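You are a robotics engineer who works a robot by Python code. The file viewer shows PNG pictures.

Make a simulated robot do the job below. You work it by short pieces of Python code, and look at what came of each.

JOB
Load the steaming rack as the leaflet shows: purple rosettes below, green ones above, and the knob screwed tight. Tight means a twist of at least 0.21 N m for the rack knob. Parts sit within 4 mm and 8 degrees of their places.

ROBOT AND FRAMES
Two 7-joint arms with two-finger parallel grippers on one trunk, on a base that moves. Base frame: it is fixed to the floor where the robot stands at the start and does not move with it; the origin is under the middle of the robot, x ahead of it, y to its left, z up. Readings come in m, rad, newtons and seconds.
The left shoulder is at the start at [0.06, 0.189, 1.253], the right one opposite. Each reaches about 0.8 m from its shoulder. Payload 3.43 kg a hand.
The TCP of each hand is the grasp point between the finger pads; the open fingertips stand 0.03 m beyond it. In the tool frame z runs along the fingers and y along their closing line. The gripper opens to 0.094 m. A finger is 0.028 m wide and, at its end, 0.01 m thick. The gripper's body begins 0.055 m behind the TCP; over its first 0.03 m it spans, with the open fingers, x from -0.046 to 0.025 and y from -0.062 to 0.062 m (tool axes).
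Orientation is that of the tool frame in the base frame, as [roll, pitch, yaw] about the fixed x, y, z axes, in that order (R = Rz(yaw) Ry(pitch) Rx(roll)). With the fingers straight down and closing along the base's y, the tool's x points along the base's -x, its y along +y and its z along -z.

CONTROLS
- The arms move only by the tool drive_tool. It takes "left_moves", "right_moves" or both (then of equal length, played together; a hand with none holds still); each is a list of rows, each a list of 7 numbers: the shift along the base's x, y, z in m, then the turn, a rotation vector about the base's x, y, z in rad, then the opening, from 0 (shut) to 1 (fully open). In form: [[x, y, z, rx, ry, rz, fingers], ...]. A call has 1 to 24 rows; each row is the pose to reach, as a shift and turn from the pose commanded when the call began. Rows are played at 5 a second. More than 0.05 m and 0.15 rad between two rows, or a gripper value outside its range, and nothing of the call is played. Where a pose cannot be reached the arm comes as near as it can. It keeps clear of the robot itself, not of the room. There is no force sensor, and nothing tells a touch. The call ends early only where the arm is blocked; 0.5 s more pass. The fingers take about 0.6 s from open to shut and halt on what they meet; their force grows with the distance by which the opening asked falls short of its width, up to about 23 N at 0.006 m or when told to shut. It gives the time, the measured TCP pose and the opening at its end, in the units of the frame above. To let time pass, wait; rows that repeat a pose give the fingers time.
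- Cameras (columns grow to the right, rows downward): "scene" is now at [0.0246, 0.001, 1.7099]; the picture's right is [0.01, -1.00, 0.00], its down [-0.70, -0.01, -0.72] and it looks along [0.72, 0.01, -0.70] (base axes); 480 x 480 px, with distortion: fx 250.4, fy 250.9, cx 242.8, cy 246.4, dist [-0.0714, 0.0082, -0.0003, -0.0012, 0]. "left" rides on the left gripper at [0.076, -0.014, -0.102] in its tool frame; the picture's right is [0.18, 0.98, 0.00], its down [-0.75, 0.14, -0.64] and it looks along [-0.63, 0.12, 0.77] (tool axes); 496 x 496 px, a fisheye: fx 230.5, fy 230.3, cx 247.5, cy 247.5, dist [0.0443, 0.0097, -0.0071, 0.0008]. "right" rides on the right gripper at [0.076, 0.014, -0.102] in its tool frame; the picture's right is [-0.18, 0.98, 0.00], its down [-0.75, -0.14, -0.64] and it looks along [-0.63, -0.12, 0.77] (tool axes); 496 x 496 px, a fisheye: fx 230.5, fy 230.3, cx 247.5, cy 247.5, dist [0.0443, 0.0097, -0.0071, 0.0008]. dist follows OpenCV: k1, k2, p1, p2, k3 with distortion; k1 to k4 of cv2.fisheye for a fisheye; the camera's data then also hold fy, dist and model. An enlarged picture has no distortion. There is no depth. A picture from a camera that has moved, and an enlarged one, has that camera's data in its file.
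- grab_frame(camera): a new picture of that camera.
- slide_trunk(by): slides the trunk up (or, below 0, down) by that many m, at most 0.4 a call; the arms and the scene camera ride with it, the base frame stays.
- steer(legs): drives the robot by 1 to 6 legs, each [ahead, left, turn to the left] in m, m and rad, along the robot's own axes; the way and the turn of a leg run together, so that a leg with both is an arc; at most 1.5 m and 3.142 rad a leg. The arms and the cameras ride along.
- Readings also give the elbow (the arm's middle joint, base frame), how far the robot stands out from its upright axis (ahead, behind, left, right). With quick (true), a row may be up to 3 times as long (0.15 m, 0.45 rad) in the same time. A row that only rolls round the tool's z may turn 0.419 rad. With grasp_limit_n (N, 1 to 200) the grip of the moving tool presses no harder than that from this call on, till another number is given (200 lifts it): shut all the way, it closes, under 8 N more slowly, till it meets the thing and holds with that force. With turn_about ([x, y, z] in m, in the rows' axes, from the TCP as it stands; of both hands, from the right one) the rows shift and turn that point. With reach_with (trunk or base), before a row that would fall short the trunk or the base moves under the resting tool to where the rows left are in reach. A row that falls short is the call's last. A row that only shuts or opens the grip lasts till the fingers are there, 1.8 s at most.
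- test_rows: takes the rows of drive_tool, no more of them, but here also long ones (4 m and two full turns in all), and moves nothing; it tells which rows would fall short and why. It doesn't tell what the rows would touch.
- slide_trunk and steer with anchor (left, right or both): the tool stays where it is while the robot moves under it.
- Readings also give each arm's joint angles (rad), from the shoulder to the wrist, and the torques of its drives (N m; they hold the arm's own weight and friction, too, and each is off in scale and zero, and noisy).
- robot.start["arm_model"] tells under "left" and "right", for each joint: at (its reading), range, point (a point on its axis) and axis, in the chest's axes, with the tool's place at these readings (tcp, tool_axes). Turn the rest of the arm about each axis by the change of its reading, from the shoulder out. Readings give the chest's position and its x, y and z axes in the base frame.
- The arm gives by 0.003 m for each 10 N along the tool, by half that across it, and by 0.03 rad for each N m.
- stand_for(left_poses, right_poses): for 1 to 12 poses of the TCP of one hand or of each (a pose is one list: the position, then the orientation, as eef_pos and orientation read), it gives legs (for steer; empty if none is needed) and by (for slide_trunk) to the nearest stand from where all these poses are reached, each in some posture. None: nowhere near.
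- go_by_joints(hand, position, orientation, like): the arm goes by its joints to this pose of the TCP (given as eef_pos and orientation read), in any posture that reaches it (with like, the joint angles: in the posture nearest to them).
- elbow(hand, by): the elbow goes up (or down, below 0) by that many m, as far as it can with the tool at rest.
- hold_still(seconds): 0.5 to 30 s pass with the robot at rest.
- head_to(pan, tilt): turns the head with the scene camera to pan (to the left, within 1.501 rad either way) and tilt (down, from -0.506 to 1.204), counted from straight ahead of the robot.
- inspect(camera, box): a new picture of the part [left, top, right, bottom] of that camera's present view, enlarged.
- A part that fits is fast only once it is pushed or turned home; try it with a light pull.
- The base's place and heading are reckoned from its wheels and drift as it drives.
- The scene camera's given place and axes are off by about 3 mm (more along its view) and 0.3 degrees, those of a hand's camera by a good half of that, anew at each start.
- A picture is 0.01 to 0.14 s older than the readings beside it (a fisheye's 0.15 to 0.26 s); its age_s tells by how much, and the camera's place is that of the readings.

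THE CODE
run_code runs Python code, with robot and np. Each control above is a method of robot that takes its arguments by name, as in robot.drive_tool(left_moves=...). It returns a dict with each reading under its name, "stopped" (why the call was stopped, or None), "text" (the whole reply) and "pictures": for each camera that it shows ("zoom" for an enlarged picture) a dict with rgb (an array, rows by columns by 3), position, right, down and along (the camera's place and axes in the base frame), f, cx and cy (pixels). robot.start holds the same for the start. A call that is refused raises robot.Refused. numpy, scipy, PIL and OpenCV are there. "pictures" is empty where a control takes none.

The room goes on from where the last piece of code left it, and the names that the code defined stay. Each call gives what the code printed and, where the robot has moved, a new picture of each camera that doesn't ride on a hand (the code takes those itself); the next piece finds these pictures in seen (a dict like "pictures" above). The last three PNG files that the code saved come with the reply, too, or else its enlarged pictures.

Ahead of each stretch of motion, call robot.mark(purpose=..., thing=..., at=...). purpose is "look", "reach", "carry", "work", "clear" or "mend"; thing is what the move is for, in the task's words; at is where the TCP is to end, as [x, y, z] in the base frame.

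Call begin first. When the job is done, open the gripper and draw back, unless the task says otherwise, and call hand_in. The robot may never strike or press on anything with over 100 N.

Request:
begin()

```text
The code runs in /workdir/runs/start0.
time: 0.0
left_eef_pos: [0.4622, 0.2496, 1.0538]
left_orientation: [3.142, 0.0, 3.141]
left_gripper_width: 0.094
left_joint angles: [0.15, 0.525, 0.361, 1.658, 0.0, 0.597, -0.15]
left_joint torques: [-1.4, -9.54, -6.97, -4.82, 0.05, 0.07, 0.06]
left_elbow: [0.2825, 0.223, 1.4668]
right_eef_pos: [0.3131, -0.1551, 1.0768]
right_orientation: [3.141, -0.002, 3.14]
right_gripper_width: 0.0938
right_joint angles: [-0.131, -0.035, 0.677, 2.101, 0.0, 0.398, 0.131]
right_joint torques: [-0.31, -6.03, -6.92, -3.3, -0.07, -0.01, 0.05]
right_elbow: [0.1763, -0.1711, 1.5193]
trunk travel left (down, up): [-0.825, 0.165]
robot x, y, heading: [-0.0035, 0.0012, 0.001]
stands out: [0.51, 0.23, 0.312, 0.262]
chest position: [0.001, 0.0006, 1.2526]
chest axes: [[1.0, 0.0, -0.0014], [0.0, 1.0, -0.0003], [0.0014, 0.0003, 1.0]]
head pan, tilt: [0.007, 0.768]
at 0 s; pictures: scene
```

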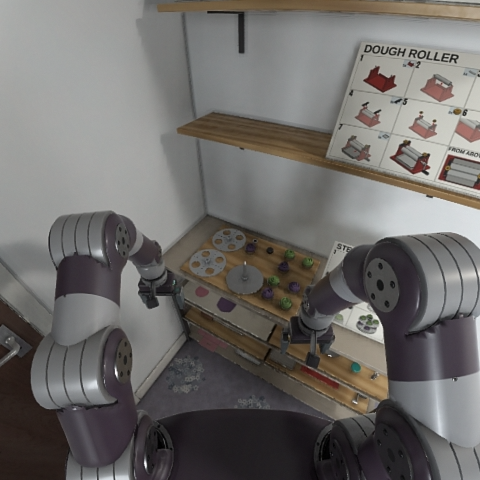

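```python
from PIL import Image
import cv2, json
print(robot.start.keys())
print(robot.start['arm_model'])
r=robot.inspect(camera='scene', box=[175,215,335,375])
print(r['text'])
Image.fromarray(r['pictures']['zoom']['rgb']).save('a.png')
for c in ['left','right']:
    r=robot.grab_frame(camera=c)
    print(r['text'])
    Image.fromarray(r['pictures'][c]['rgb']).save(c+'.png')
    print({k:v for k,v in r['pictures'][c].items() if k!='rgb'})
```

```text
dict_keys(['stopped', 'text', 'time', 'left_eef_pos', 'left_orientation', 'left_gripper_width', 'left_joint angles', 'left_joint torques', 'left_elbow', 'right_eef_pos', 'right_orientation', 'right_gripper_width', 'right_joint angles', 'right_joint torques', 'right_elbow', 'trunk travel left (down, up)', 'robot x, y, heading', 'stands out', 'chest position', 'chest axes', 'head pan, tilt', 'pictures', 'arm_model'])
{'left': {'at': [0.14957, 0.52587, 0.36093, 1.65736, 0.0, 0.5969, -0.14975], 'range': [[-2.25147, 2.25147], [-0.31416, 2.70526], [-0.45379, 1.65806], [0.03491, 2.56563], [-2.86234, 2.86234], [-2.00713, 0.95993], [-3.00197, 3.00197]], 'point': [[0.0584, 0.1885, -0.0995], [0.0582, 0.1885, 0.0005], [0.1369, 0.2003, 0.138], [0.2801, 0.2219, 0.2116], [0.3567, 0.2335, 0.1597], [0.4592, 0.2489, 0.0077], [0.4593, 0.249, -0.0623]], 'axis': [[-0.0014, -0.0003, 1.0], [-0.1491, 0.9888, 0.0001], [-0.1491, 0.9888, 0.0001], [-0.1491, 0.9888, 0.0001], [-0.5574, -0.0841, 0.826], [-0.1491, 0.9888, 0.0], [-0.0019, -0.0003, 1.0]], 'slides': [False, False, False, False, False, False, False], 'tcp': [0.4596, 0.249, -0.1973], 'tool_axes': [[-1.0, 0.0001, -0.0019], [0.0001, 1.0, 0.0003], [0.0019, 0.0003, -1.0]]}, 'right': {'at': [-0.13038, -0.03508, 0.67684, 2.10155, -0.00035, 0.39794, 0.13073], 'range': [[-2.25147, 2.25147], [-0.31416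, 2.70526], [-0.45379, 1.65806], [0.03491, 2.56563], [-2.86234, 2.86234], [-2.00713, 0.95993], [-3.00197, 3.00197]], 'point': [[0.0584, -0.1891, -0.0996], [0.0582, -0.1892, 0.0004], [0.0525, -0.1899, 0.1591], [0.1741, -0.174, 0.2657], [0.2392, -0.1654, 0.1994], [0.3102, -0.1561, 0.03], [0.3103, -0.1561, -0.04]], 'axis': [[0.0014, 0.0003, -1.0], [-0.1301, 0.9915, 0.0001], [-0.1301, 0.9915, 0.0001], [-0.1301, 0.9915, 0.0001], [0.3858, 0.0507, -0.9212], [-0.1304, 0.9915, 0.0], [0.0018, 0.0002, -1.0]], 'slides': [False, False, False, False, False, False, False], 'tcp': [0.3105, -0.1561, -0.175], 'tool_axes': [[-1.0, 0.0, -0.0018], [0.0, 1.0, 0.0002], [0.0018, 0.0002, -1.0]]}}
2.92 times; it has an f, cx and cy of its own
taken
{'position': array([0.3853, 0.2362, 1.1538]), 'right': array([-0.184 ,  0.9829, -0.0015]), 'down': array([0.754 , 0.1421, 0.6413]), 'along': array([ 0.6305,  0.1169, -0.7673]), 'f': 230.5, 'cx': 247.5, 'cy': 247.5, 'fy': 230.3, 'dist': array([ 0.0443,  0.0097, -0.0071,  0.0008]), 'model': 'fisheye', 'age_s': 0.193}
taken
{'position': array([ 0.2376, -0.1415,  1.1804]), 'right': array([ 1.850e-01,  9.827e-01, -3.000e-04]), 'down': array([ 0.754 , -0.1417,  0.6413]), 'along': array([ 0.6302, -0.1189, -0.7673]), 'f': 230.5, 'cx': 247.5, 'cy': 247.5, 'fy': 230.3, 'dist': array([ 0.0443,  0.0097, -0.0071,  0.0008]), 'model': 'fisheye', 'age_s': 0.249}
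at 0 s; pictures: a.png, left.png, right.png
```

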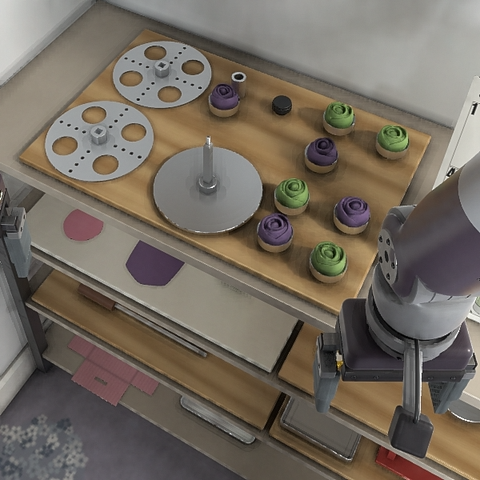

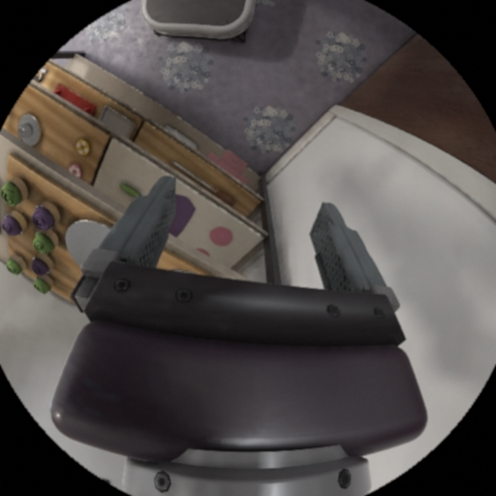

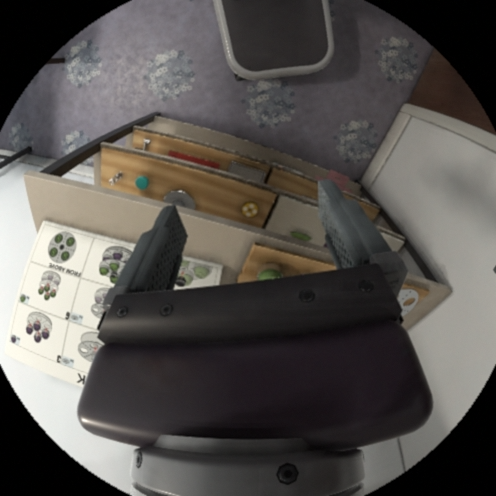

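```python
def zoom(cam, box, name=None, rot=0):
    r=robot.inspect(camera=cam, box=box)
    p=r['pictures']['zoom']
    if name:
        im=Image.fromarray(p['rgb'])
        if rot: im=im.rotate(rot)
        im.save(name)
    return p
z=zoom('scene',[305,235,415,345],'a.png'); print({k:v for k,v in z.items() if k!='rgb'}, z['rgb'].shape)
z=zoom('right',[0,210,180,390],'b.png',180)
z=zoom('scene',[183,220,268,305],'c.png')
print({k:v for k,v in robot.start['pictures']['scene'].items() if k!='rgb'})
```

```text
{'position': array([2.4600e-02, 1.0000e-03, 1.7099e+00]), 'right': array([ 7.6e-03, -1.0e+00,  3.0e-04]), 'down': array([-0.6956, -0.0055, -0.7184]), 'along': array([ 0.7184,  0.0053, -0.6956]), 'f': 1015.1, 'cx': -253.8, 'cy': 54.2, 'age_s': 0.098} (480, 480, 3)
{'position': array([2.4600e-02, 1.0000e-03, 1.7099e+00]), 'right': array([ 7.6e-03, -1.0e+00,  3.0e-04]), 'down': array([-0.6956, -0.0055, -0.7184]), 'along': array([ 0.7184,  0.0053, -0.6956]), 'f': 250.4, 'cx': 242.8, 'cy': 246.4, 'fy': 250.9, 'dist': array([-0.0714,  0.0082, -0.0003, -0.0012,  0.    ]), 'model': 'radial', 'age_s': 0.098}
at 0 s; pictures: a.png, b.png, c.png
```

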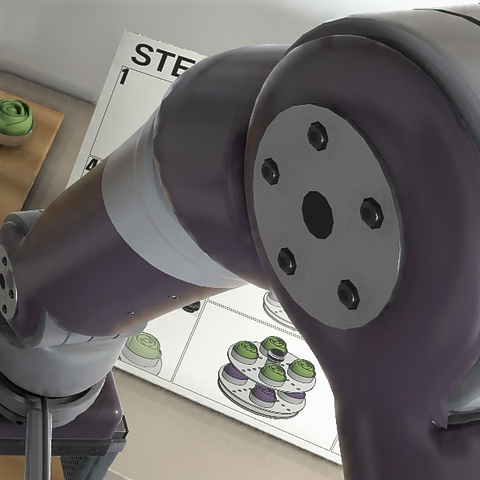

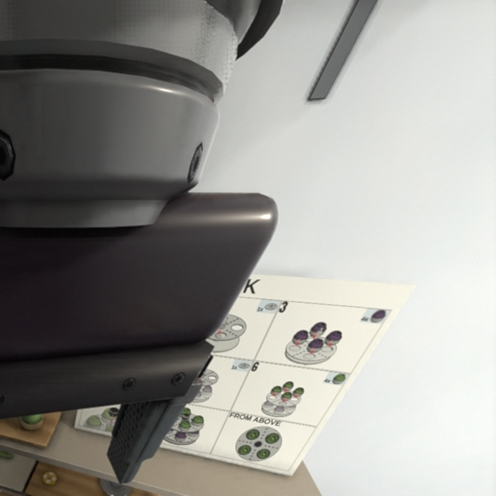

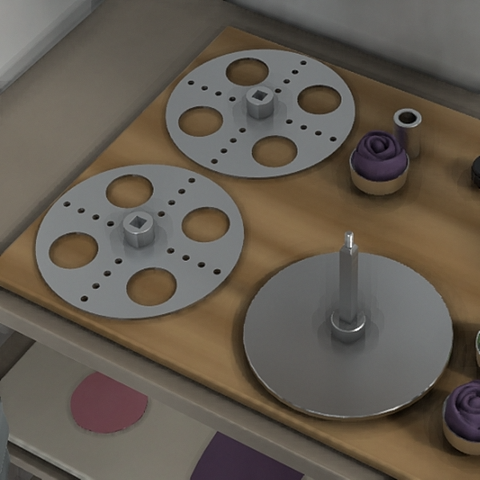

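```python
from scipy.spatial.transform import Rotation as Rot
from scipy.optimize import least_squares
np.set_printoptions(precision=4, suppress=True, linewidth=160)
def camR(p):
    R=np.array([p['right'],p['down'],p['along']],float).T
    u,s,vt=np.linalg.svd(R); return u@vt
def ray(p,u,v):
    fx=p['f']; fy=p.get('fy',fx); m=p.get('model')
    K=np.array([[fx,0,p['cx']],[0,fy,p['cy']],[0,0,1.]])
    if m=='fisheye':
        x=(u-p['cx'])/fx; y=(v-p['cy'])/fy; td=np.hypot(x,y); k=p['dist']; t=td
        for _ in range(20):
            t-= (t*(1+k[0]*t**2+k[1]*t**4+k[2]*t**6+k[3]*t**8)-td)/(1+3*k[0]*t**2+5*k[1]*t**4+7*k[2]*t**6+9*k[3]*t**8)
        d=np.array([np.sin(t)*x/max(td,1e-9),np.sin(t)*y/max(td,1e-9),np.cos(t)])
    elif m=='radial':
        q=cv2.undistortPoints(np.array([[[u,v]]],float),K,np.array(p['dist']))[0,0]; d=np.array([q[0],q[1],1])
    else: d=np.array([(u-p['cx'])/fx,(v-p['cy'])/fy,1])
    d=camR(p)@d
    return np.array(p['position'],float), d/np.linalg.norm(d)
def proj(p,X):
    X=np.atleast_2d(np.array(X,float)); c=(X-p['position'])@camR(p)
    fx=p['f']; fy=p.get('fy',fx); m=p.get('model')
    if m=='fisheye':
        r=np.hypot(c[:,0],c[:,1]); t=np.arctan2(r,c[:,2]); k=p['dist']
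        td=t*(1+k[0]*t**2+k[1]*t**4+k[2]*t**6+k[3]*t**8); x=c[:,0]/np.maximum(r,1e-9)*td; y=c[:,1]/np.maximum(r,1e-9)*td
    else:
        x=c[:,0]/c[:,2]; y=c[:,1]/c[:,2]
        if m=='radial':
            k1,k2,p1,p2,k3=p['dist']; r2=x*x+y*y; s=1+k1*r2+k2*r2**2+k3*r2**3
            x,y=x*s+2*p1*x*y+p2*(r2+2*x*x), y*s+p1*(r2+2*y*y)+2*p2*x*y
    return np.stack([x*fx+p['cx'],y*fy+p['cy']],1)
def atz(p,u,v,z):
    o,d=ray(p,u,v); return o+d*(z-o[2])/d[2]
def tri(*obs):
    A=np.zeros((3,3)); b=np.zeros(3); rs=[ray(*o) for o in obs]
    for o,d in rs:
        M=np.eye(3)-np.outer(d,d); A+=M; b+=M@o
    X=np.linalg.solve(A,b)
    return X, [round(float(np.linalg.norm(np.cross(X-o,d))),4) for o,d in rs]
S0=robot.start['pictures']['scene']
L0=robot.grab_frame(camera='left')['pictures']['left']
R0=robot.grab_frame(camera='right')['pictures']['right']
zs=zoom('scene',[175,215,335,375])
zl=zoom('left',[0,150,130,300],'a.png')
zr=zoom('right',[200,190,460,330],'b.png')
print(zl['rgb'].shape, zr['rgb'].shape)
```

```text
(496, 496, 3) (496, 496, 3)
at 0 s; pictures: a.png, b.png
```

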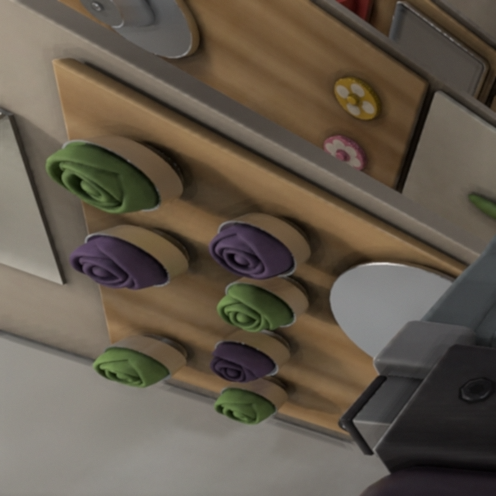

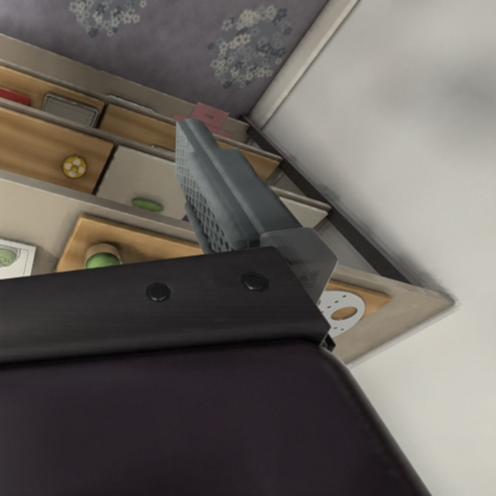

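```python
# board front right corner
print(tri((zs,344,309),(zl,55,60),(zr,83,215)))
print(tri((zs,20,157),(zr,391,297)))
for n,a,b in [('g front',(329,254),(92,188)),('p right',(353,210),(102,268)),('g back r',(393,135),(122,370)),('p front',(274,227),(243,254)),('g mid',(292,190),(247,316)),('p mid',(322,148),(232,372)),('g back',(339,113),(238,410))]:
    print(n,tri((zs,*a),(zl,*b)))
```

```text
(array([ 0.5036, -0.1766,  0.8518]), [0.0061, 0.0033, 0.0031])
(array([0.7647, 0.2895, 0.8509]), [0.0018, 0.0018])
g front (array([ 0.5681, -0.1618,  0.8898]), [0.0003, 0.0003])
p right (array([ 0.6397, -0.2031,  0.891 ]), [0.0004, 0.0004])
g back r (array([ 0.781 , -0.2851,  0.8873]), [0.0022, 0.0022])
p front (array([ 0.6099, -0.0924,  0.8883]), [0.0015, 0.0015])
g mid (array([ 0.6755, -0.1218,  0.889 ]), [0.0003, 0.0003])
p mid (array([ 0.7545, -0.1727,  0.8908]), [0.0008, 0.0008])
g back (array([ 0.8297, -0.2087,  0.8869]), [0.0008, 0.0008])
at 0 s; pictures: none, as the robot has not moved
```

```python
zb=0.85
for n,uv in [('FL',(20,157)),('FR',(344,309)),('BL',(146,29)),('BR',(431,136)),('plate1',(100,141)),('plate2',(163,74)),('base',(208,189)),('spacer',(239,96)),('knob',(282,107))]:
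    print(n,atz(zs,*uv,zb))
a=np.radians(-29.3); eu=np.array([np.cos(a),np.sin(a),0]); ev=np.array([-np.sin(a),np.cos(a),0])
def uv_(X): return np.array([X@eu,X@ev,X[2]])
for n,uv in [('FL',(20,157)),('FR',(344,309)),('BL',(146,29)),('BR',(431,136)),('plate1',(100,141)),('plate2',(163,74)),('base',(208,189)),('spacer',(239,96)),('knob',(282,107))]:
    print(n,uv_(atz(zs,*uv,zb)))
print('shelf back left', uv_(atz(S0,208,214,0.84)), 'front', uv_(atz(S0,166,270,0.84)), uv_(atz(S0,280,327,0.84)),uv_(atz(S0,380,380,0.84)))
for z in [1.2,1.25,1.3,1.35]:
    print(z,'upper shelf', uv_(atz(S0,177,129,z)), uv_(atz(S0,213,112,z)), uv_(atz(S0,479,201,z)))
print('leaflet', tri((S0,334,241),(R0,0,0)))
print('floor', uv_(atz(S0,189,338,0)),uv_(atz(S0,132,403,0)), uv_(atz(R0,415,103,0)),uv_(atz(L0,337,105,0)))
print('base', atz(R0,232,75,0.2), atz(R0,330,65,0.2))
Image.fromarray(S0['rgb']).resize((1200,1200),Image.LANCZOS).save('a.png')
```

```text
FL [0.7675 0.2891 0.85  ]
FR [ 0.5114 -0.1794  0.85  ]
BL [1.0827 0.1134 0.85  ]
BR [ 0.8167 -0.3582  0.85  ]
plate1 [0.8018 0.1686 0.85  ]
plate2 [0.9594 0.076  0.85  ]
base [ 0.7069 -0.0027  0.85  ]
spacer [ 0.9056 -0.0545  0.85  ]
knob [ 0.8801 -0.1251  0.85  ]
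FL [0.5278 0.6277 0.85  ]
FR [0.5338 0.0939 0.85  ]
BL [0.8887 0.6287 0.85  ]
BR [0.8875 0.0873 0.85  ]
plate1 [0.6167 0.5394 0.85  ]
plate2 [0.7994 0.5358 0.85  ]
base [0.6178 0.3436 0.85  ]
spacer [0.8165 0.3956 0.85  ]
knob [0.8287 0.3216 0.85  ]
shelf back left [0.9346 0.766  0.84  ] front [0.4921 0.6866 0.84  ] [0.4917 0.1195 0.84  ] [ 0.4751 -0.2527  0.84  ]
1.2 upper shelf [1.1472 1.1016 1.2   ] [1.5275 1.1085 1.2   ] [ 1.1624 -0.4072  1.2   ]
1.25 upper shelf [1.0368 0.9949 1.25  ] [1.3798 1.0011 1.25  ] [ 1.0505 -0.366   1.25  ]
1.3 upper shelf [0.9263 0.8881 1.3   ] [1.2321 0.8936 1.3   ] [ 0.9385 -0.3248  1.3   ]
1.35 upper shelf [0.8159 0.7813 1.35  ] [1.0843 0.7862 1.35  ] [ 0.8266 -0.2836  1.35  ]
leaflet (array([ 0.3522, -0.1015,  1.3369]), [0.0884, 0.0884])
floor [0.5417 0.7551 0.    ] [0.0239 0.7938 0.    ] [-0.0262  0.8327  0.    ] [0.003  0.7693 0.    ]
base [ 0.1929 -0.1933  0.2   ] [0.2011 0.1882 0.2   ]
at 0 s; pictures: a.png
```

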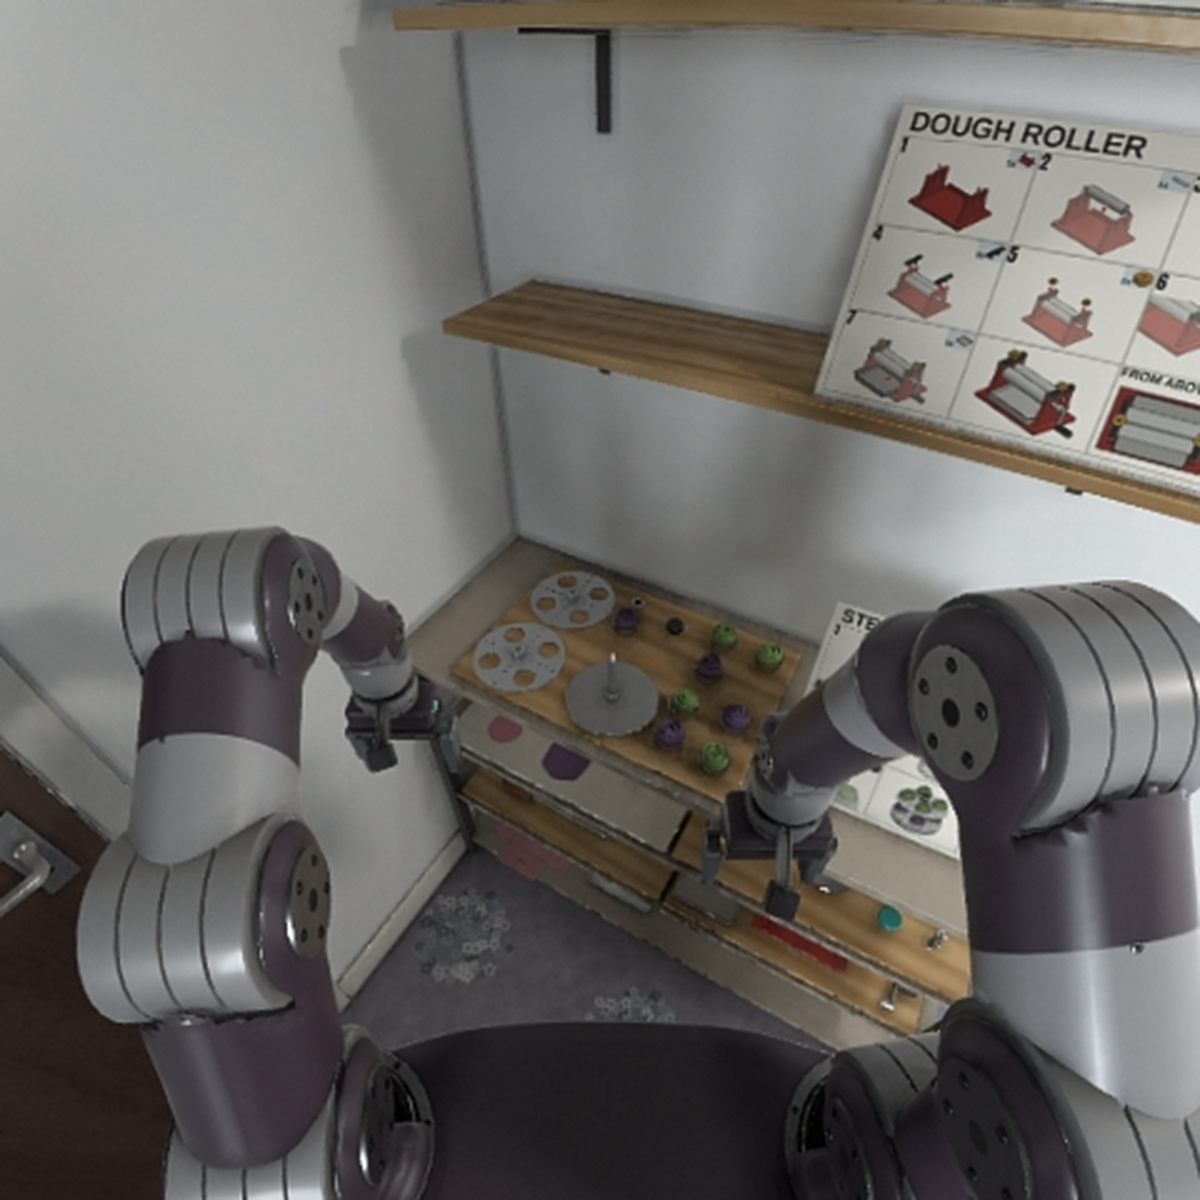

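```python
X,e=tri((S0,334,241),(zl,63,283)); print(uv_(X),e)
X,e=tri((R0,224,265),(zl,8,112)); print(uv_(X),e)
print(uv_(atz(R0,224,265,0.842)),uv_(atz(R0,44,221,0.842)))
for z in [0.9,0.95,1.0]: print(uv_(atz(R0,7,357,z)))
import inspect as _i
print([m for m in dir(robot) if not m.startswith('_')])
zoom('scene',[235,235,320,320],'a.png');
zoom('scene',[222,235,282,295],'b.png');
```

```text
[0.9177 0.0366 0.8609] [0.0854, 0.0854]
[0.6001 0.0516 0.8433] [0.0022, 0.0022]
[0.6044 0.0524 0.842 ] [ 0.6162 -0.3691  0.842 ]
[ 2.1335 -1.3358  0.9   ]
[ 1.8024 -1.0988  0.95  ]
[ 1.4712 -0.8619  1.    ]
['Refused', 'start']
at 0 s; pictures: a.png, b.png
```

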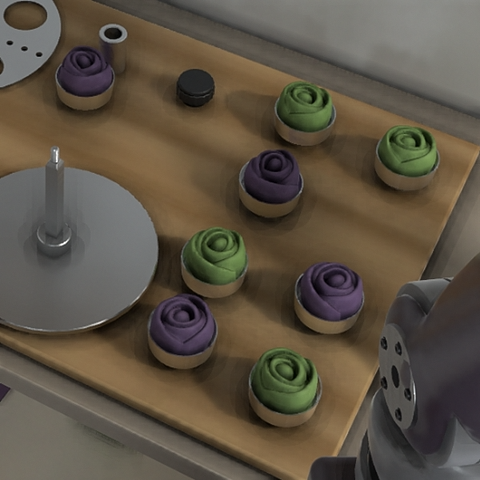

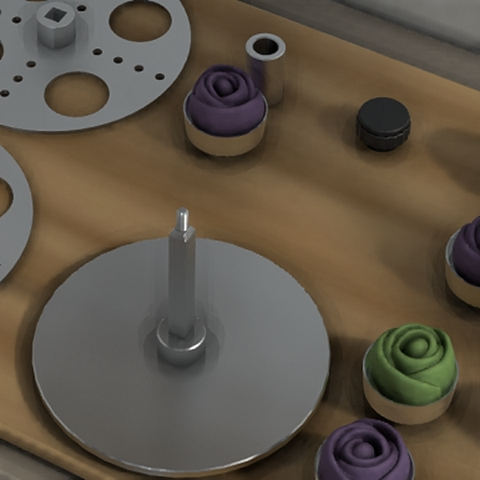

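```python
zoom('right',[10,265,95,350],'a.png',180);
zoom('right',[35,215,135,295],'b.png',180);
zoom('right',[55,280,125,385],'c.png',180);
```

```text
at 0 s; pictures: a.png, b.png, c.png
```

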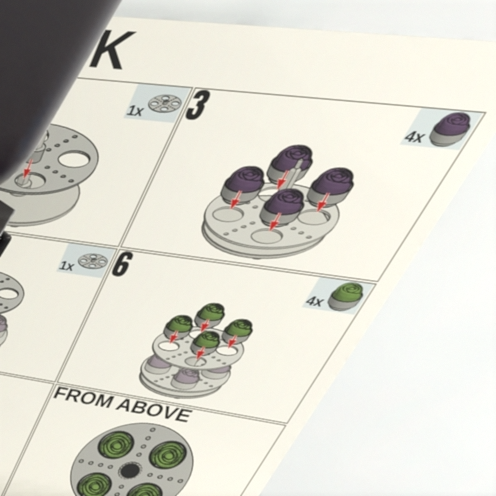

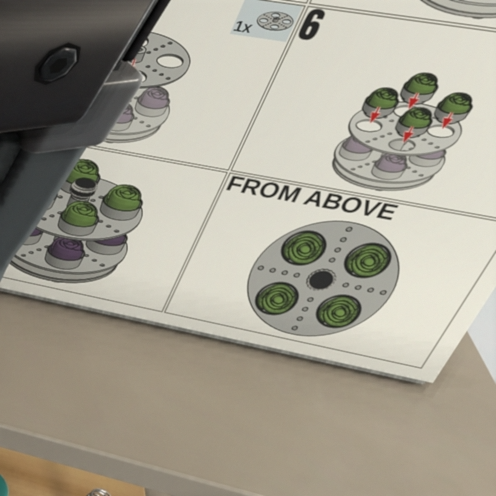

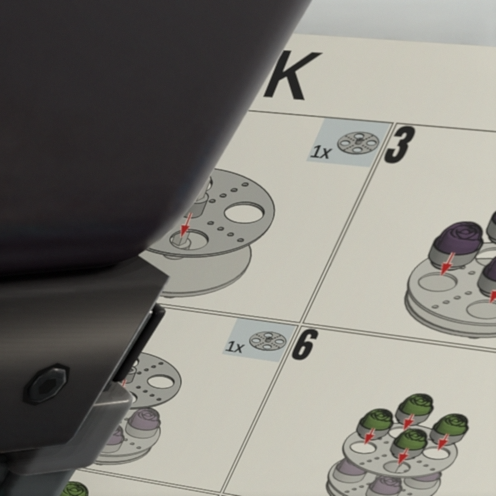

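```python
robot.mark(purpose='look', thing='leaflet', at=[0.19,-0.29,1.077])
r=robot.steer(legs=[[0,0,-0.512]])
print(r['text'])
zoom('scene',[220,205,380,365],'a.png');
```

```text
time: 2.0
left_eef_pos: [0.5262, -0.0046, 1.0537]
left_orientation: [-3.14, -0.002, 2.635]
left_gripper_width: 0.094
left_joint angles: [0.15, 0.527, 0.36, 1.656, 0.0, 0.599, -0.15]
left_joint torques: [-0.95, -9.68, -7.15, -5.02, 0.11, 0.01, 0.0]
left_elbow: [0.3559, 0.0588, 1.4661]
right_eef_pos: [0.1991, -0.287, 1.077]
right_orientation: [3.141, -0.002, 2.638]
right_gripper_width: 0.0938
right_joint angles: [-0.131, -0.035, 0.675, 2.101, 0.0, 0.4, 0.133]
right_joint torques: [-0.14, -5.69, -7.07, -3.48, -0.14, 0.06, 0.06]
right_elbow: [0.0708, -0.2376, 1.519]
trunk travel left (down, up): [-0.825, 0.165]
robot x, y, heading: [-0.0008, 0.0004, -0.506]
stands out: [0.51, 0.254, 0.312, 0.262]
chest position: [0.0011, 0.0001, 1.2526]
chest axes: [[0.8751, -0.484, -0.0014], [0.484, 0.8751, -0.0006], [0.0015, -0.0002, 1.0]]
head pan, tilt: [0.007, 0.768]
at 2 s; pictures: scene, a.png
```

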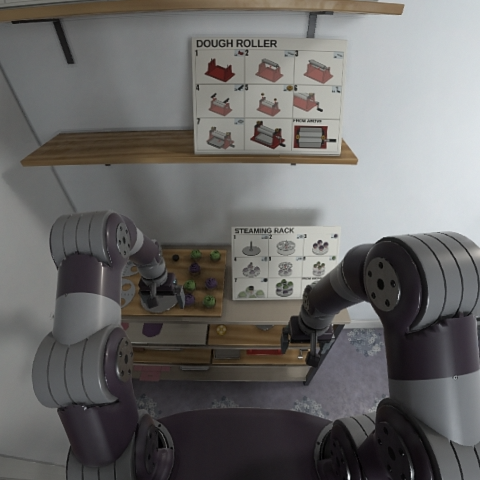

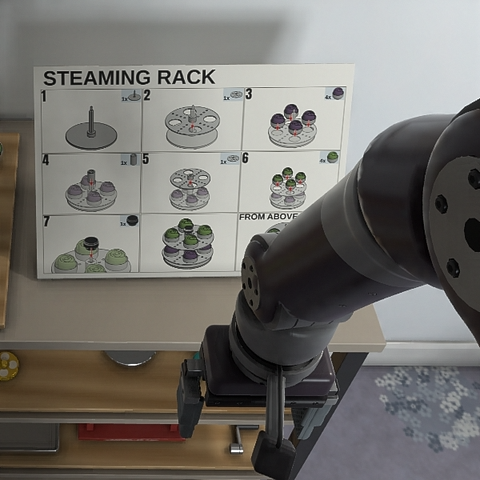

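```python
S1=seen['scene']
def up(p,name,s=2):
    im=Image.fromarray(p['rgb']); im.resize((im.width*s,im.height*s),Image.LANCZOS).save(name)
up(zoom('scene',[230,228,305,303]),'a.png')
up(zoom('scene',[265,228,340,303]),'b.png')
up(zoom('scene',[228,255,273,300]),'c.png')
```

```text
at 2 s; pictures: a.png, b.png, c.png
```

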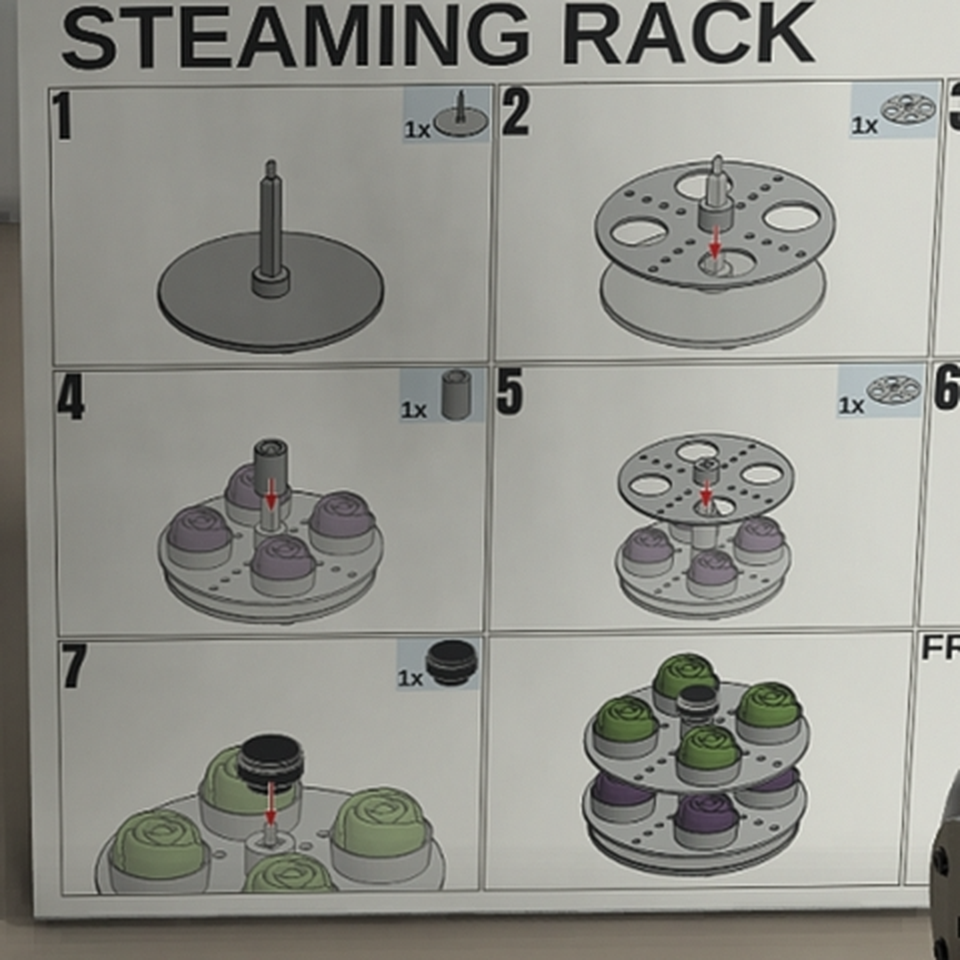

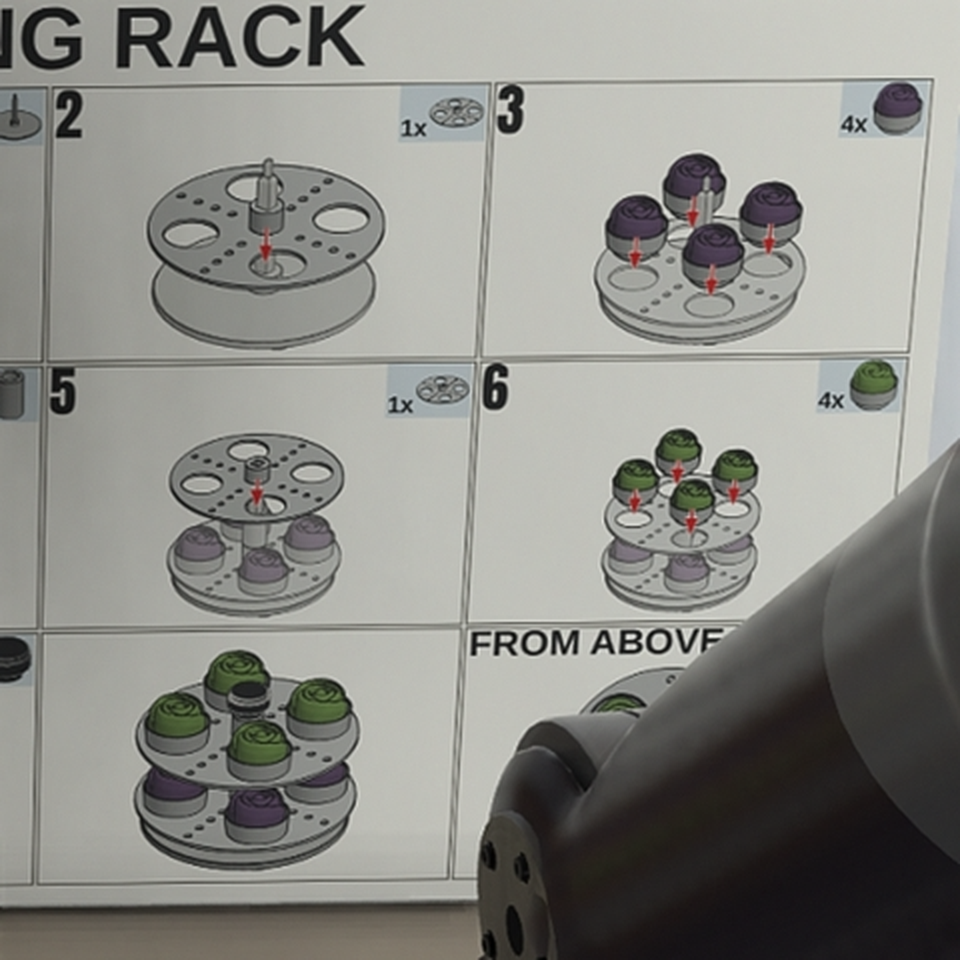

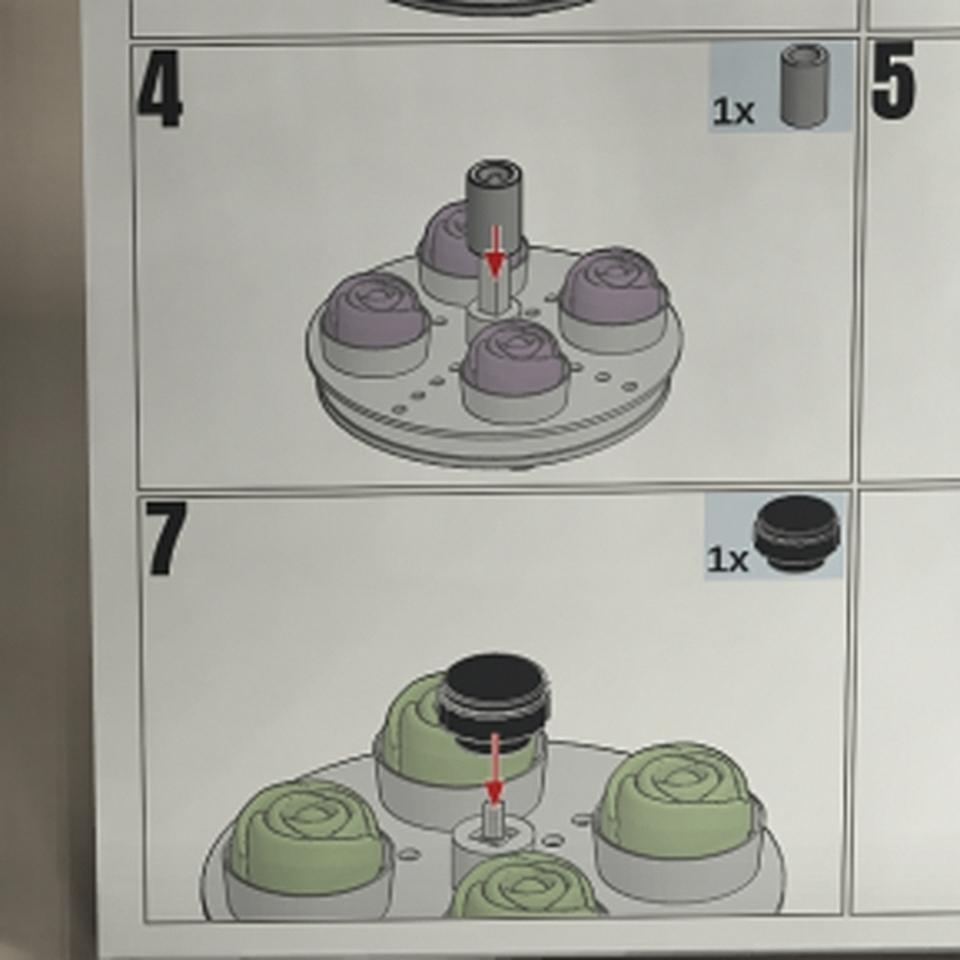

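```python
L1=robot.grab_frame(camera='left')['pictures']['left']
R1=robot.grab_frame(camera='right')['pictures']['right']
up(L1,'a.png'); 
zs1=zoom('scene',[140,235,230,325]); up(zs1,'b.png')
up(zoom('scene',[265,255,310,300]),'c.png')
```

```text
at 2 s; pictures: a.png, b.png, c.png
```

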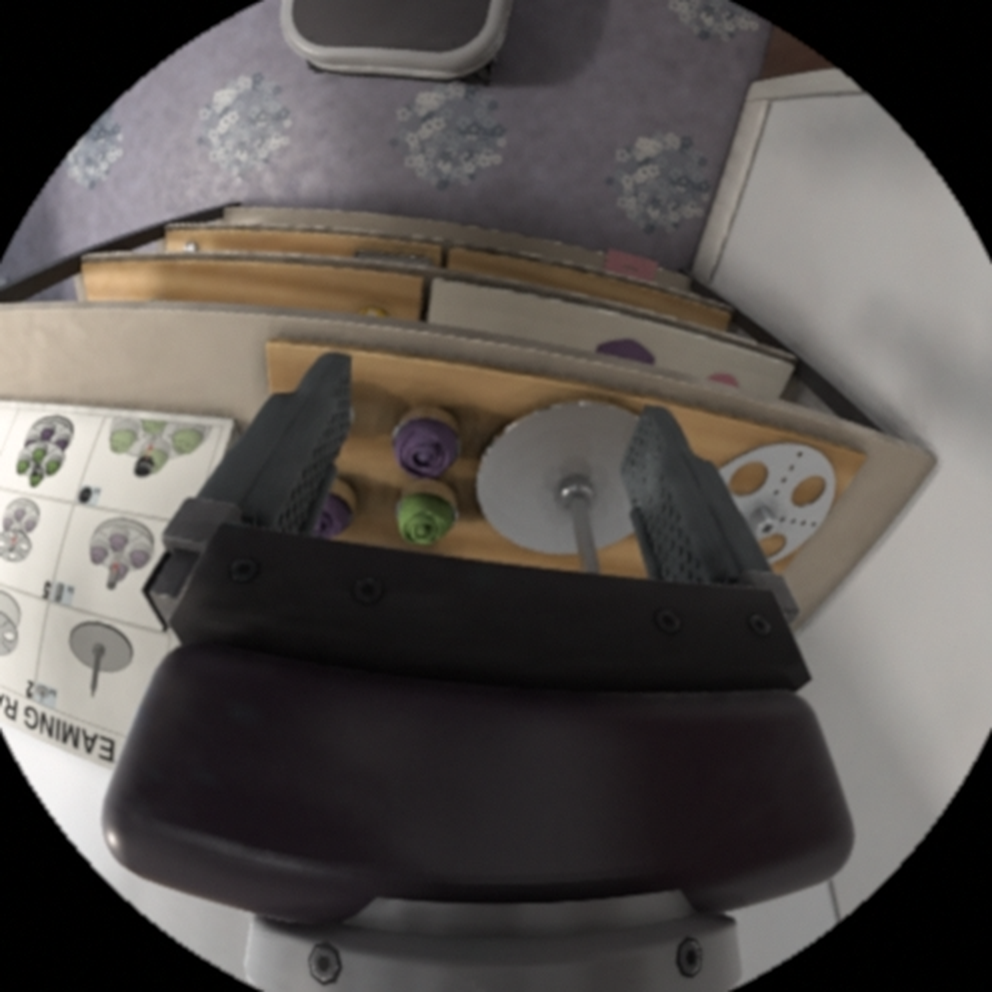

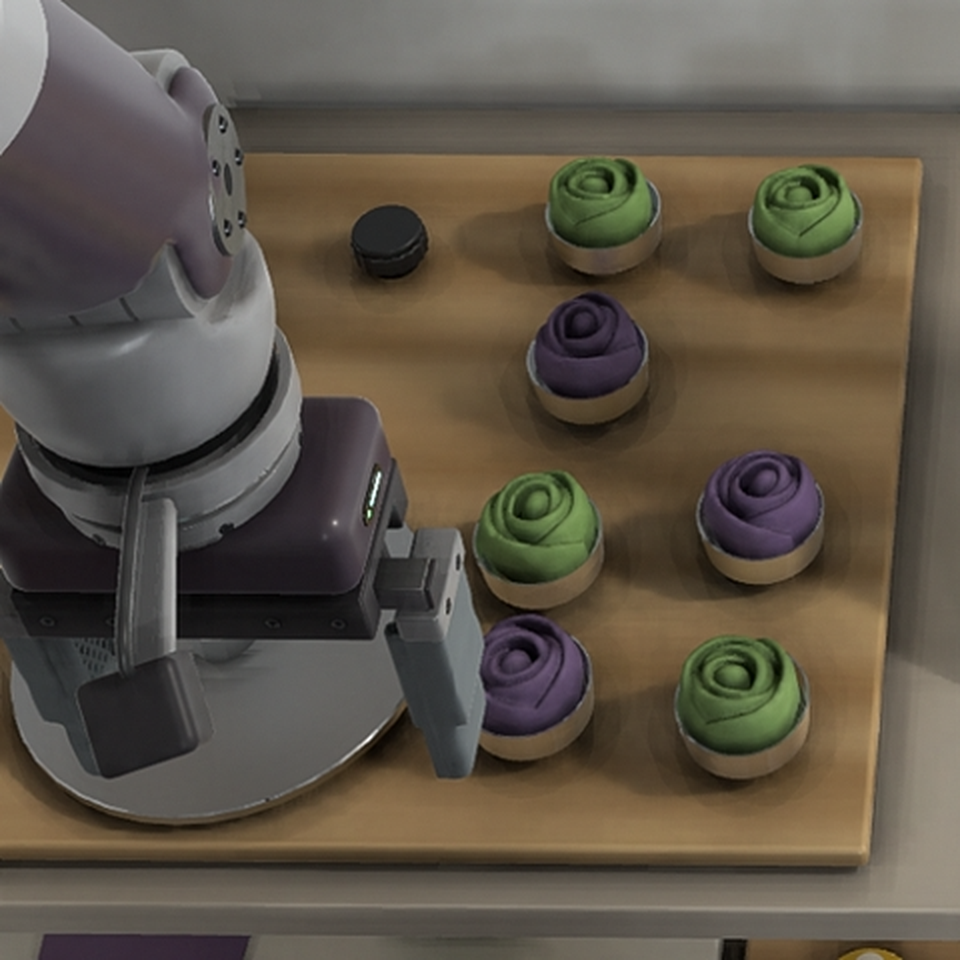

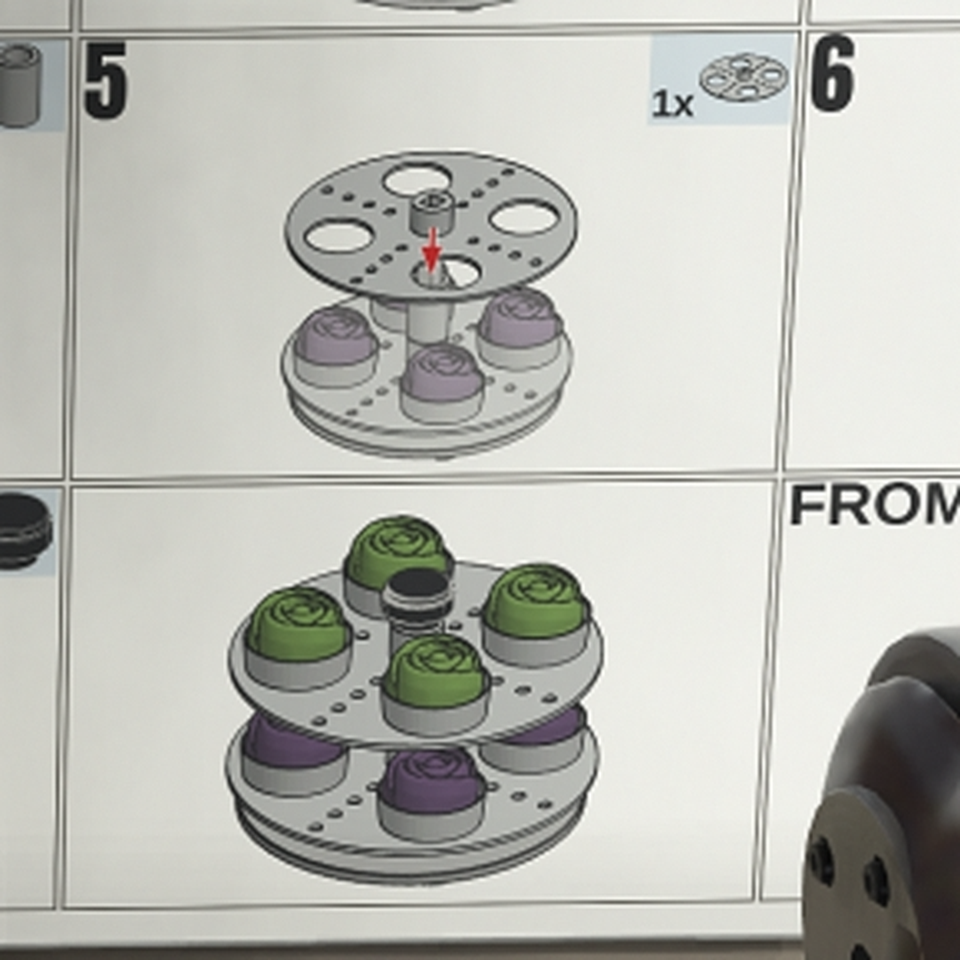

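```python
zl1=zoom('left',[120,0,280,160]); up(zl1,'a.png')
zr1=zoom('right',[195,0,355,160]); up(zr1,'b.png')
zl1p=zoom('left',[250,210,335,295]); up(zl1p,'c.png')
print('knob',uv_(tri((zs1,389/2,231/2),(zs,282,103))[0]), uv_(atz(zs1,389/2,231/2,0.87)))
def pose(u,v,z,yaw=0): 
    X=u*eu+v*ev; return [X[0],X[1],z,np.pi,0,np.pi+a+yaw]
print(robot.stand_for(left_poses=[pose(.617,.539,.89),pose(.80,.536,.89),pose(.8165,.396,.89),pose(.618,.344,1.0)], right_poses=[pose(.81,.32,.89),pose(.81,.13,.89),pose(.81,.22,.89),pose(.57,.13,.89),pose(.618,.344,1.0)])['text'])
```

```text
knob [0.5675 0.2222 1.1347] [0.8182 0.3239 0.87  ]
legs: None
by: None
at 2 s; pictures: scene, a.png, b.png, c.png
```

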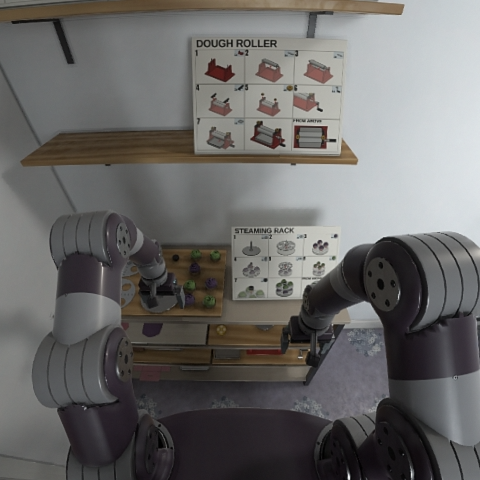

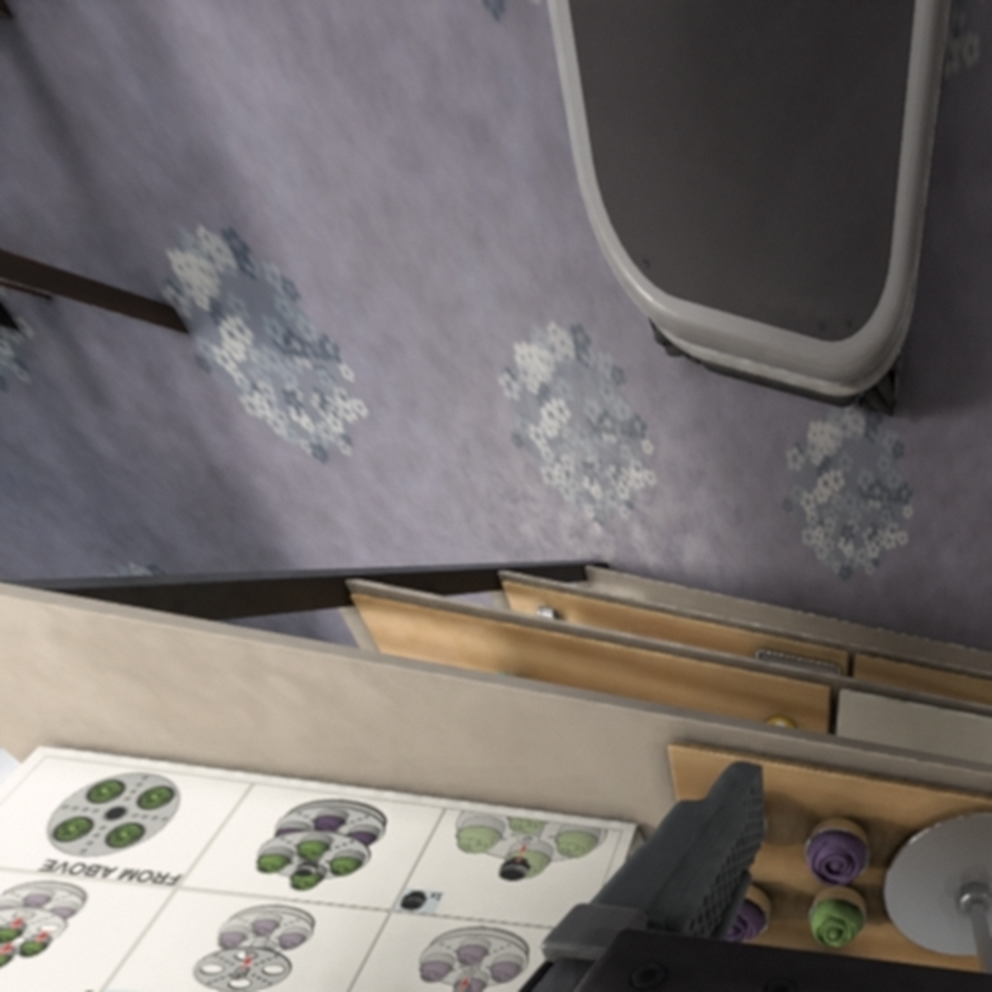

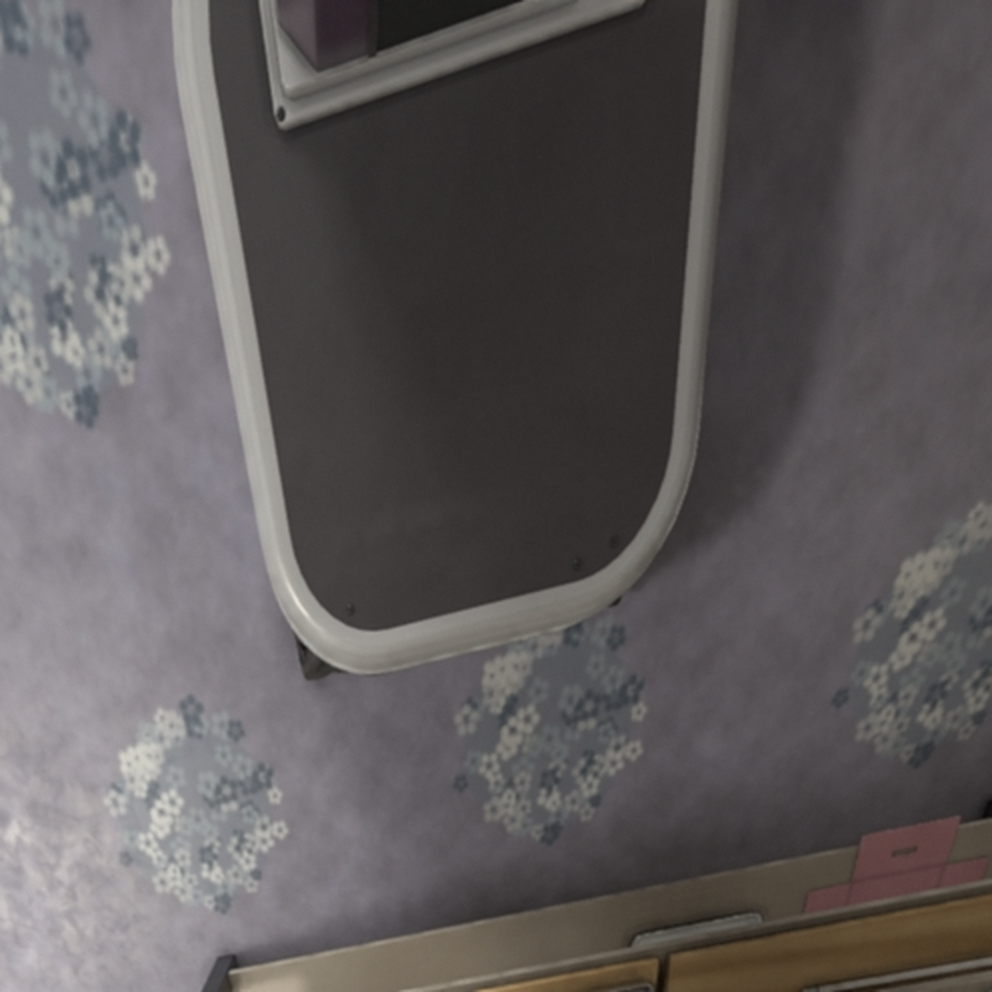

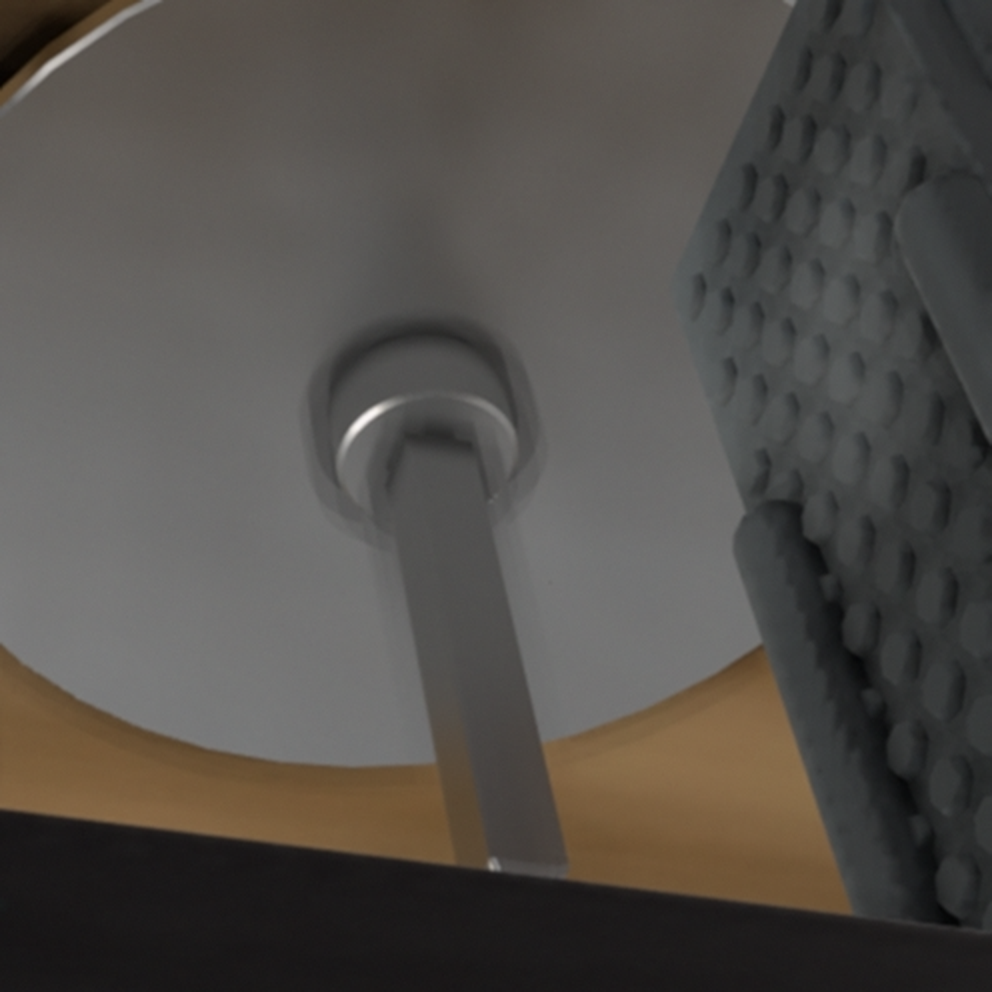

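```python
for pa,pb in [((822,325),(577,564)),((849,326),(615,541)),((647,264),(349,609))]:
    X,e=tri((zl1,pa[0]/2,pa[1]/2),(zr1,pb[0]/2,pb[1]/2)); print(uv_(X),e)
for z in [0.2,0.25,0.3,0.35]:
    print(z,uv_(atz(zr1,470/2,652/2,z)), uv_(atz(zl1,770/2,378/2,z)))
print('wheels',uv_(atz(zr1,315/2,678/2,0.04)),uv_(atz(zl1,890/2,412/2,0.04)))
X,e=tri((zl1,587/2,567/2),(zr1,230/2,969/2)); print('lowshelf',uv_(X),e)
X,e=tri((zl1,668/2,746/2),(zs1,866/2,853/2)); print('board',uv_(X),e)
print('shelf front', uv_(atz(zs1,400/2,910/2,0.838)),uv_(atz(zl1,400/2,660/2,0.838)))
for lp,rp in [([pose(.80,.536,.89),pose(.8165,.396,.89)],None),(None,[pose(.818,.324,.89)]),([pose(.80,.536,.89)],[pose(.81,.13,.89)]),([pose(.80,.536,.89)],None),([pose(.617,.539,.89),pose(.618,.344,1.0)],[pose(.57,.13,.89),pose(.618,.344,1.0)])]:
    kw={}
    if lp: kw['left_poses']=lp
    if rp: kw['right_poses']=rp
    print(robot.stand_for(**kw)['text'])
```

```text
[0.1842 0.0939 0.2524] [0.0032, 0.0032]
[0.1761 0.1287 0.2488] [0.0018, 0.0018]
[ 0.1766 -0.1243  0.2461] [0.0022, 0.0022]
0.2 [ 0.2312 -0.0037  0.2   ] [0.2307 0.0158 0.2   ]
0.25 [ 0.2316 -0.0107  0.25  ] [0.2388 0.0275 0.25  ]
0.3 [ 0.232  -0.0177  0.3   ] [0.2468 0.0392 0.3   ]
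0.35 [ 0.2324 -0.0246  0.35  ] [0.2548 0.0509 0.35  ]
wheels [ 0.2197 -0.1747  0.04  ] [0.204  0.1851 0.04  ]
lowshelf [ 0.5267 -0.3689  0.0888] [0.0006, 0.0006]
board [0.5264 0.0922 0.8465] [0.0015, 0.0015]
shelf front [0.5074 0.2613 0.838 ] [ 0.5026 -0.0778  0.838 ]
legs: [[0.225, 0.3, 0.0], [0.0, 0.0, -0.262]]
by: -0.1
legs: [[0.225, 0.45, 0.0], [0.0, 0.0, 0.262]]
by: -0.1
legs: [[0.225, 0.3, 0.0]]
by: -0.1
legs: [[0.225, 0.3, 0.0], [0.0, 0.0, -0.262]]
by: -0.1
legs: [[0.225, 0.225, 0.0]]
by: 0.0
at 2 s; pictures: scene
```

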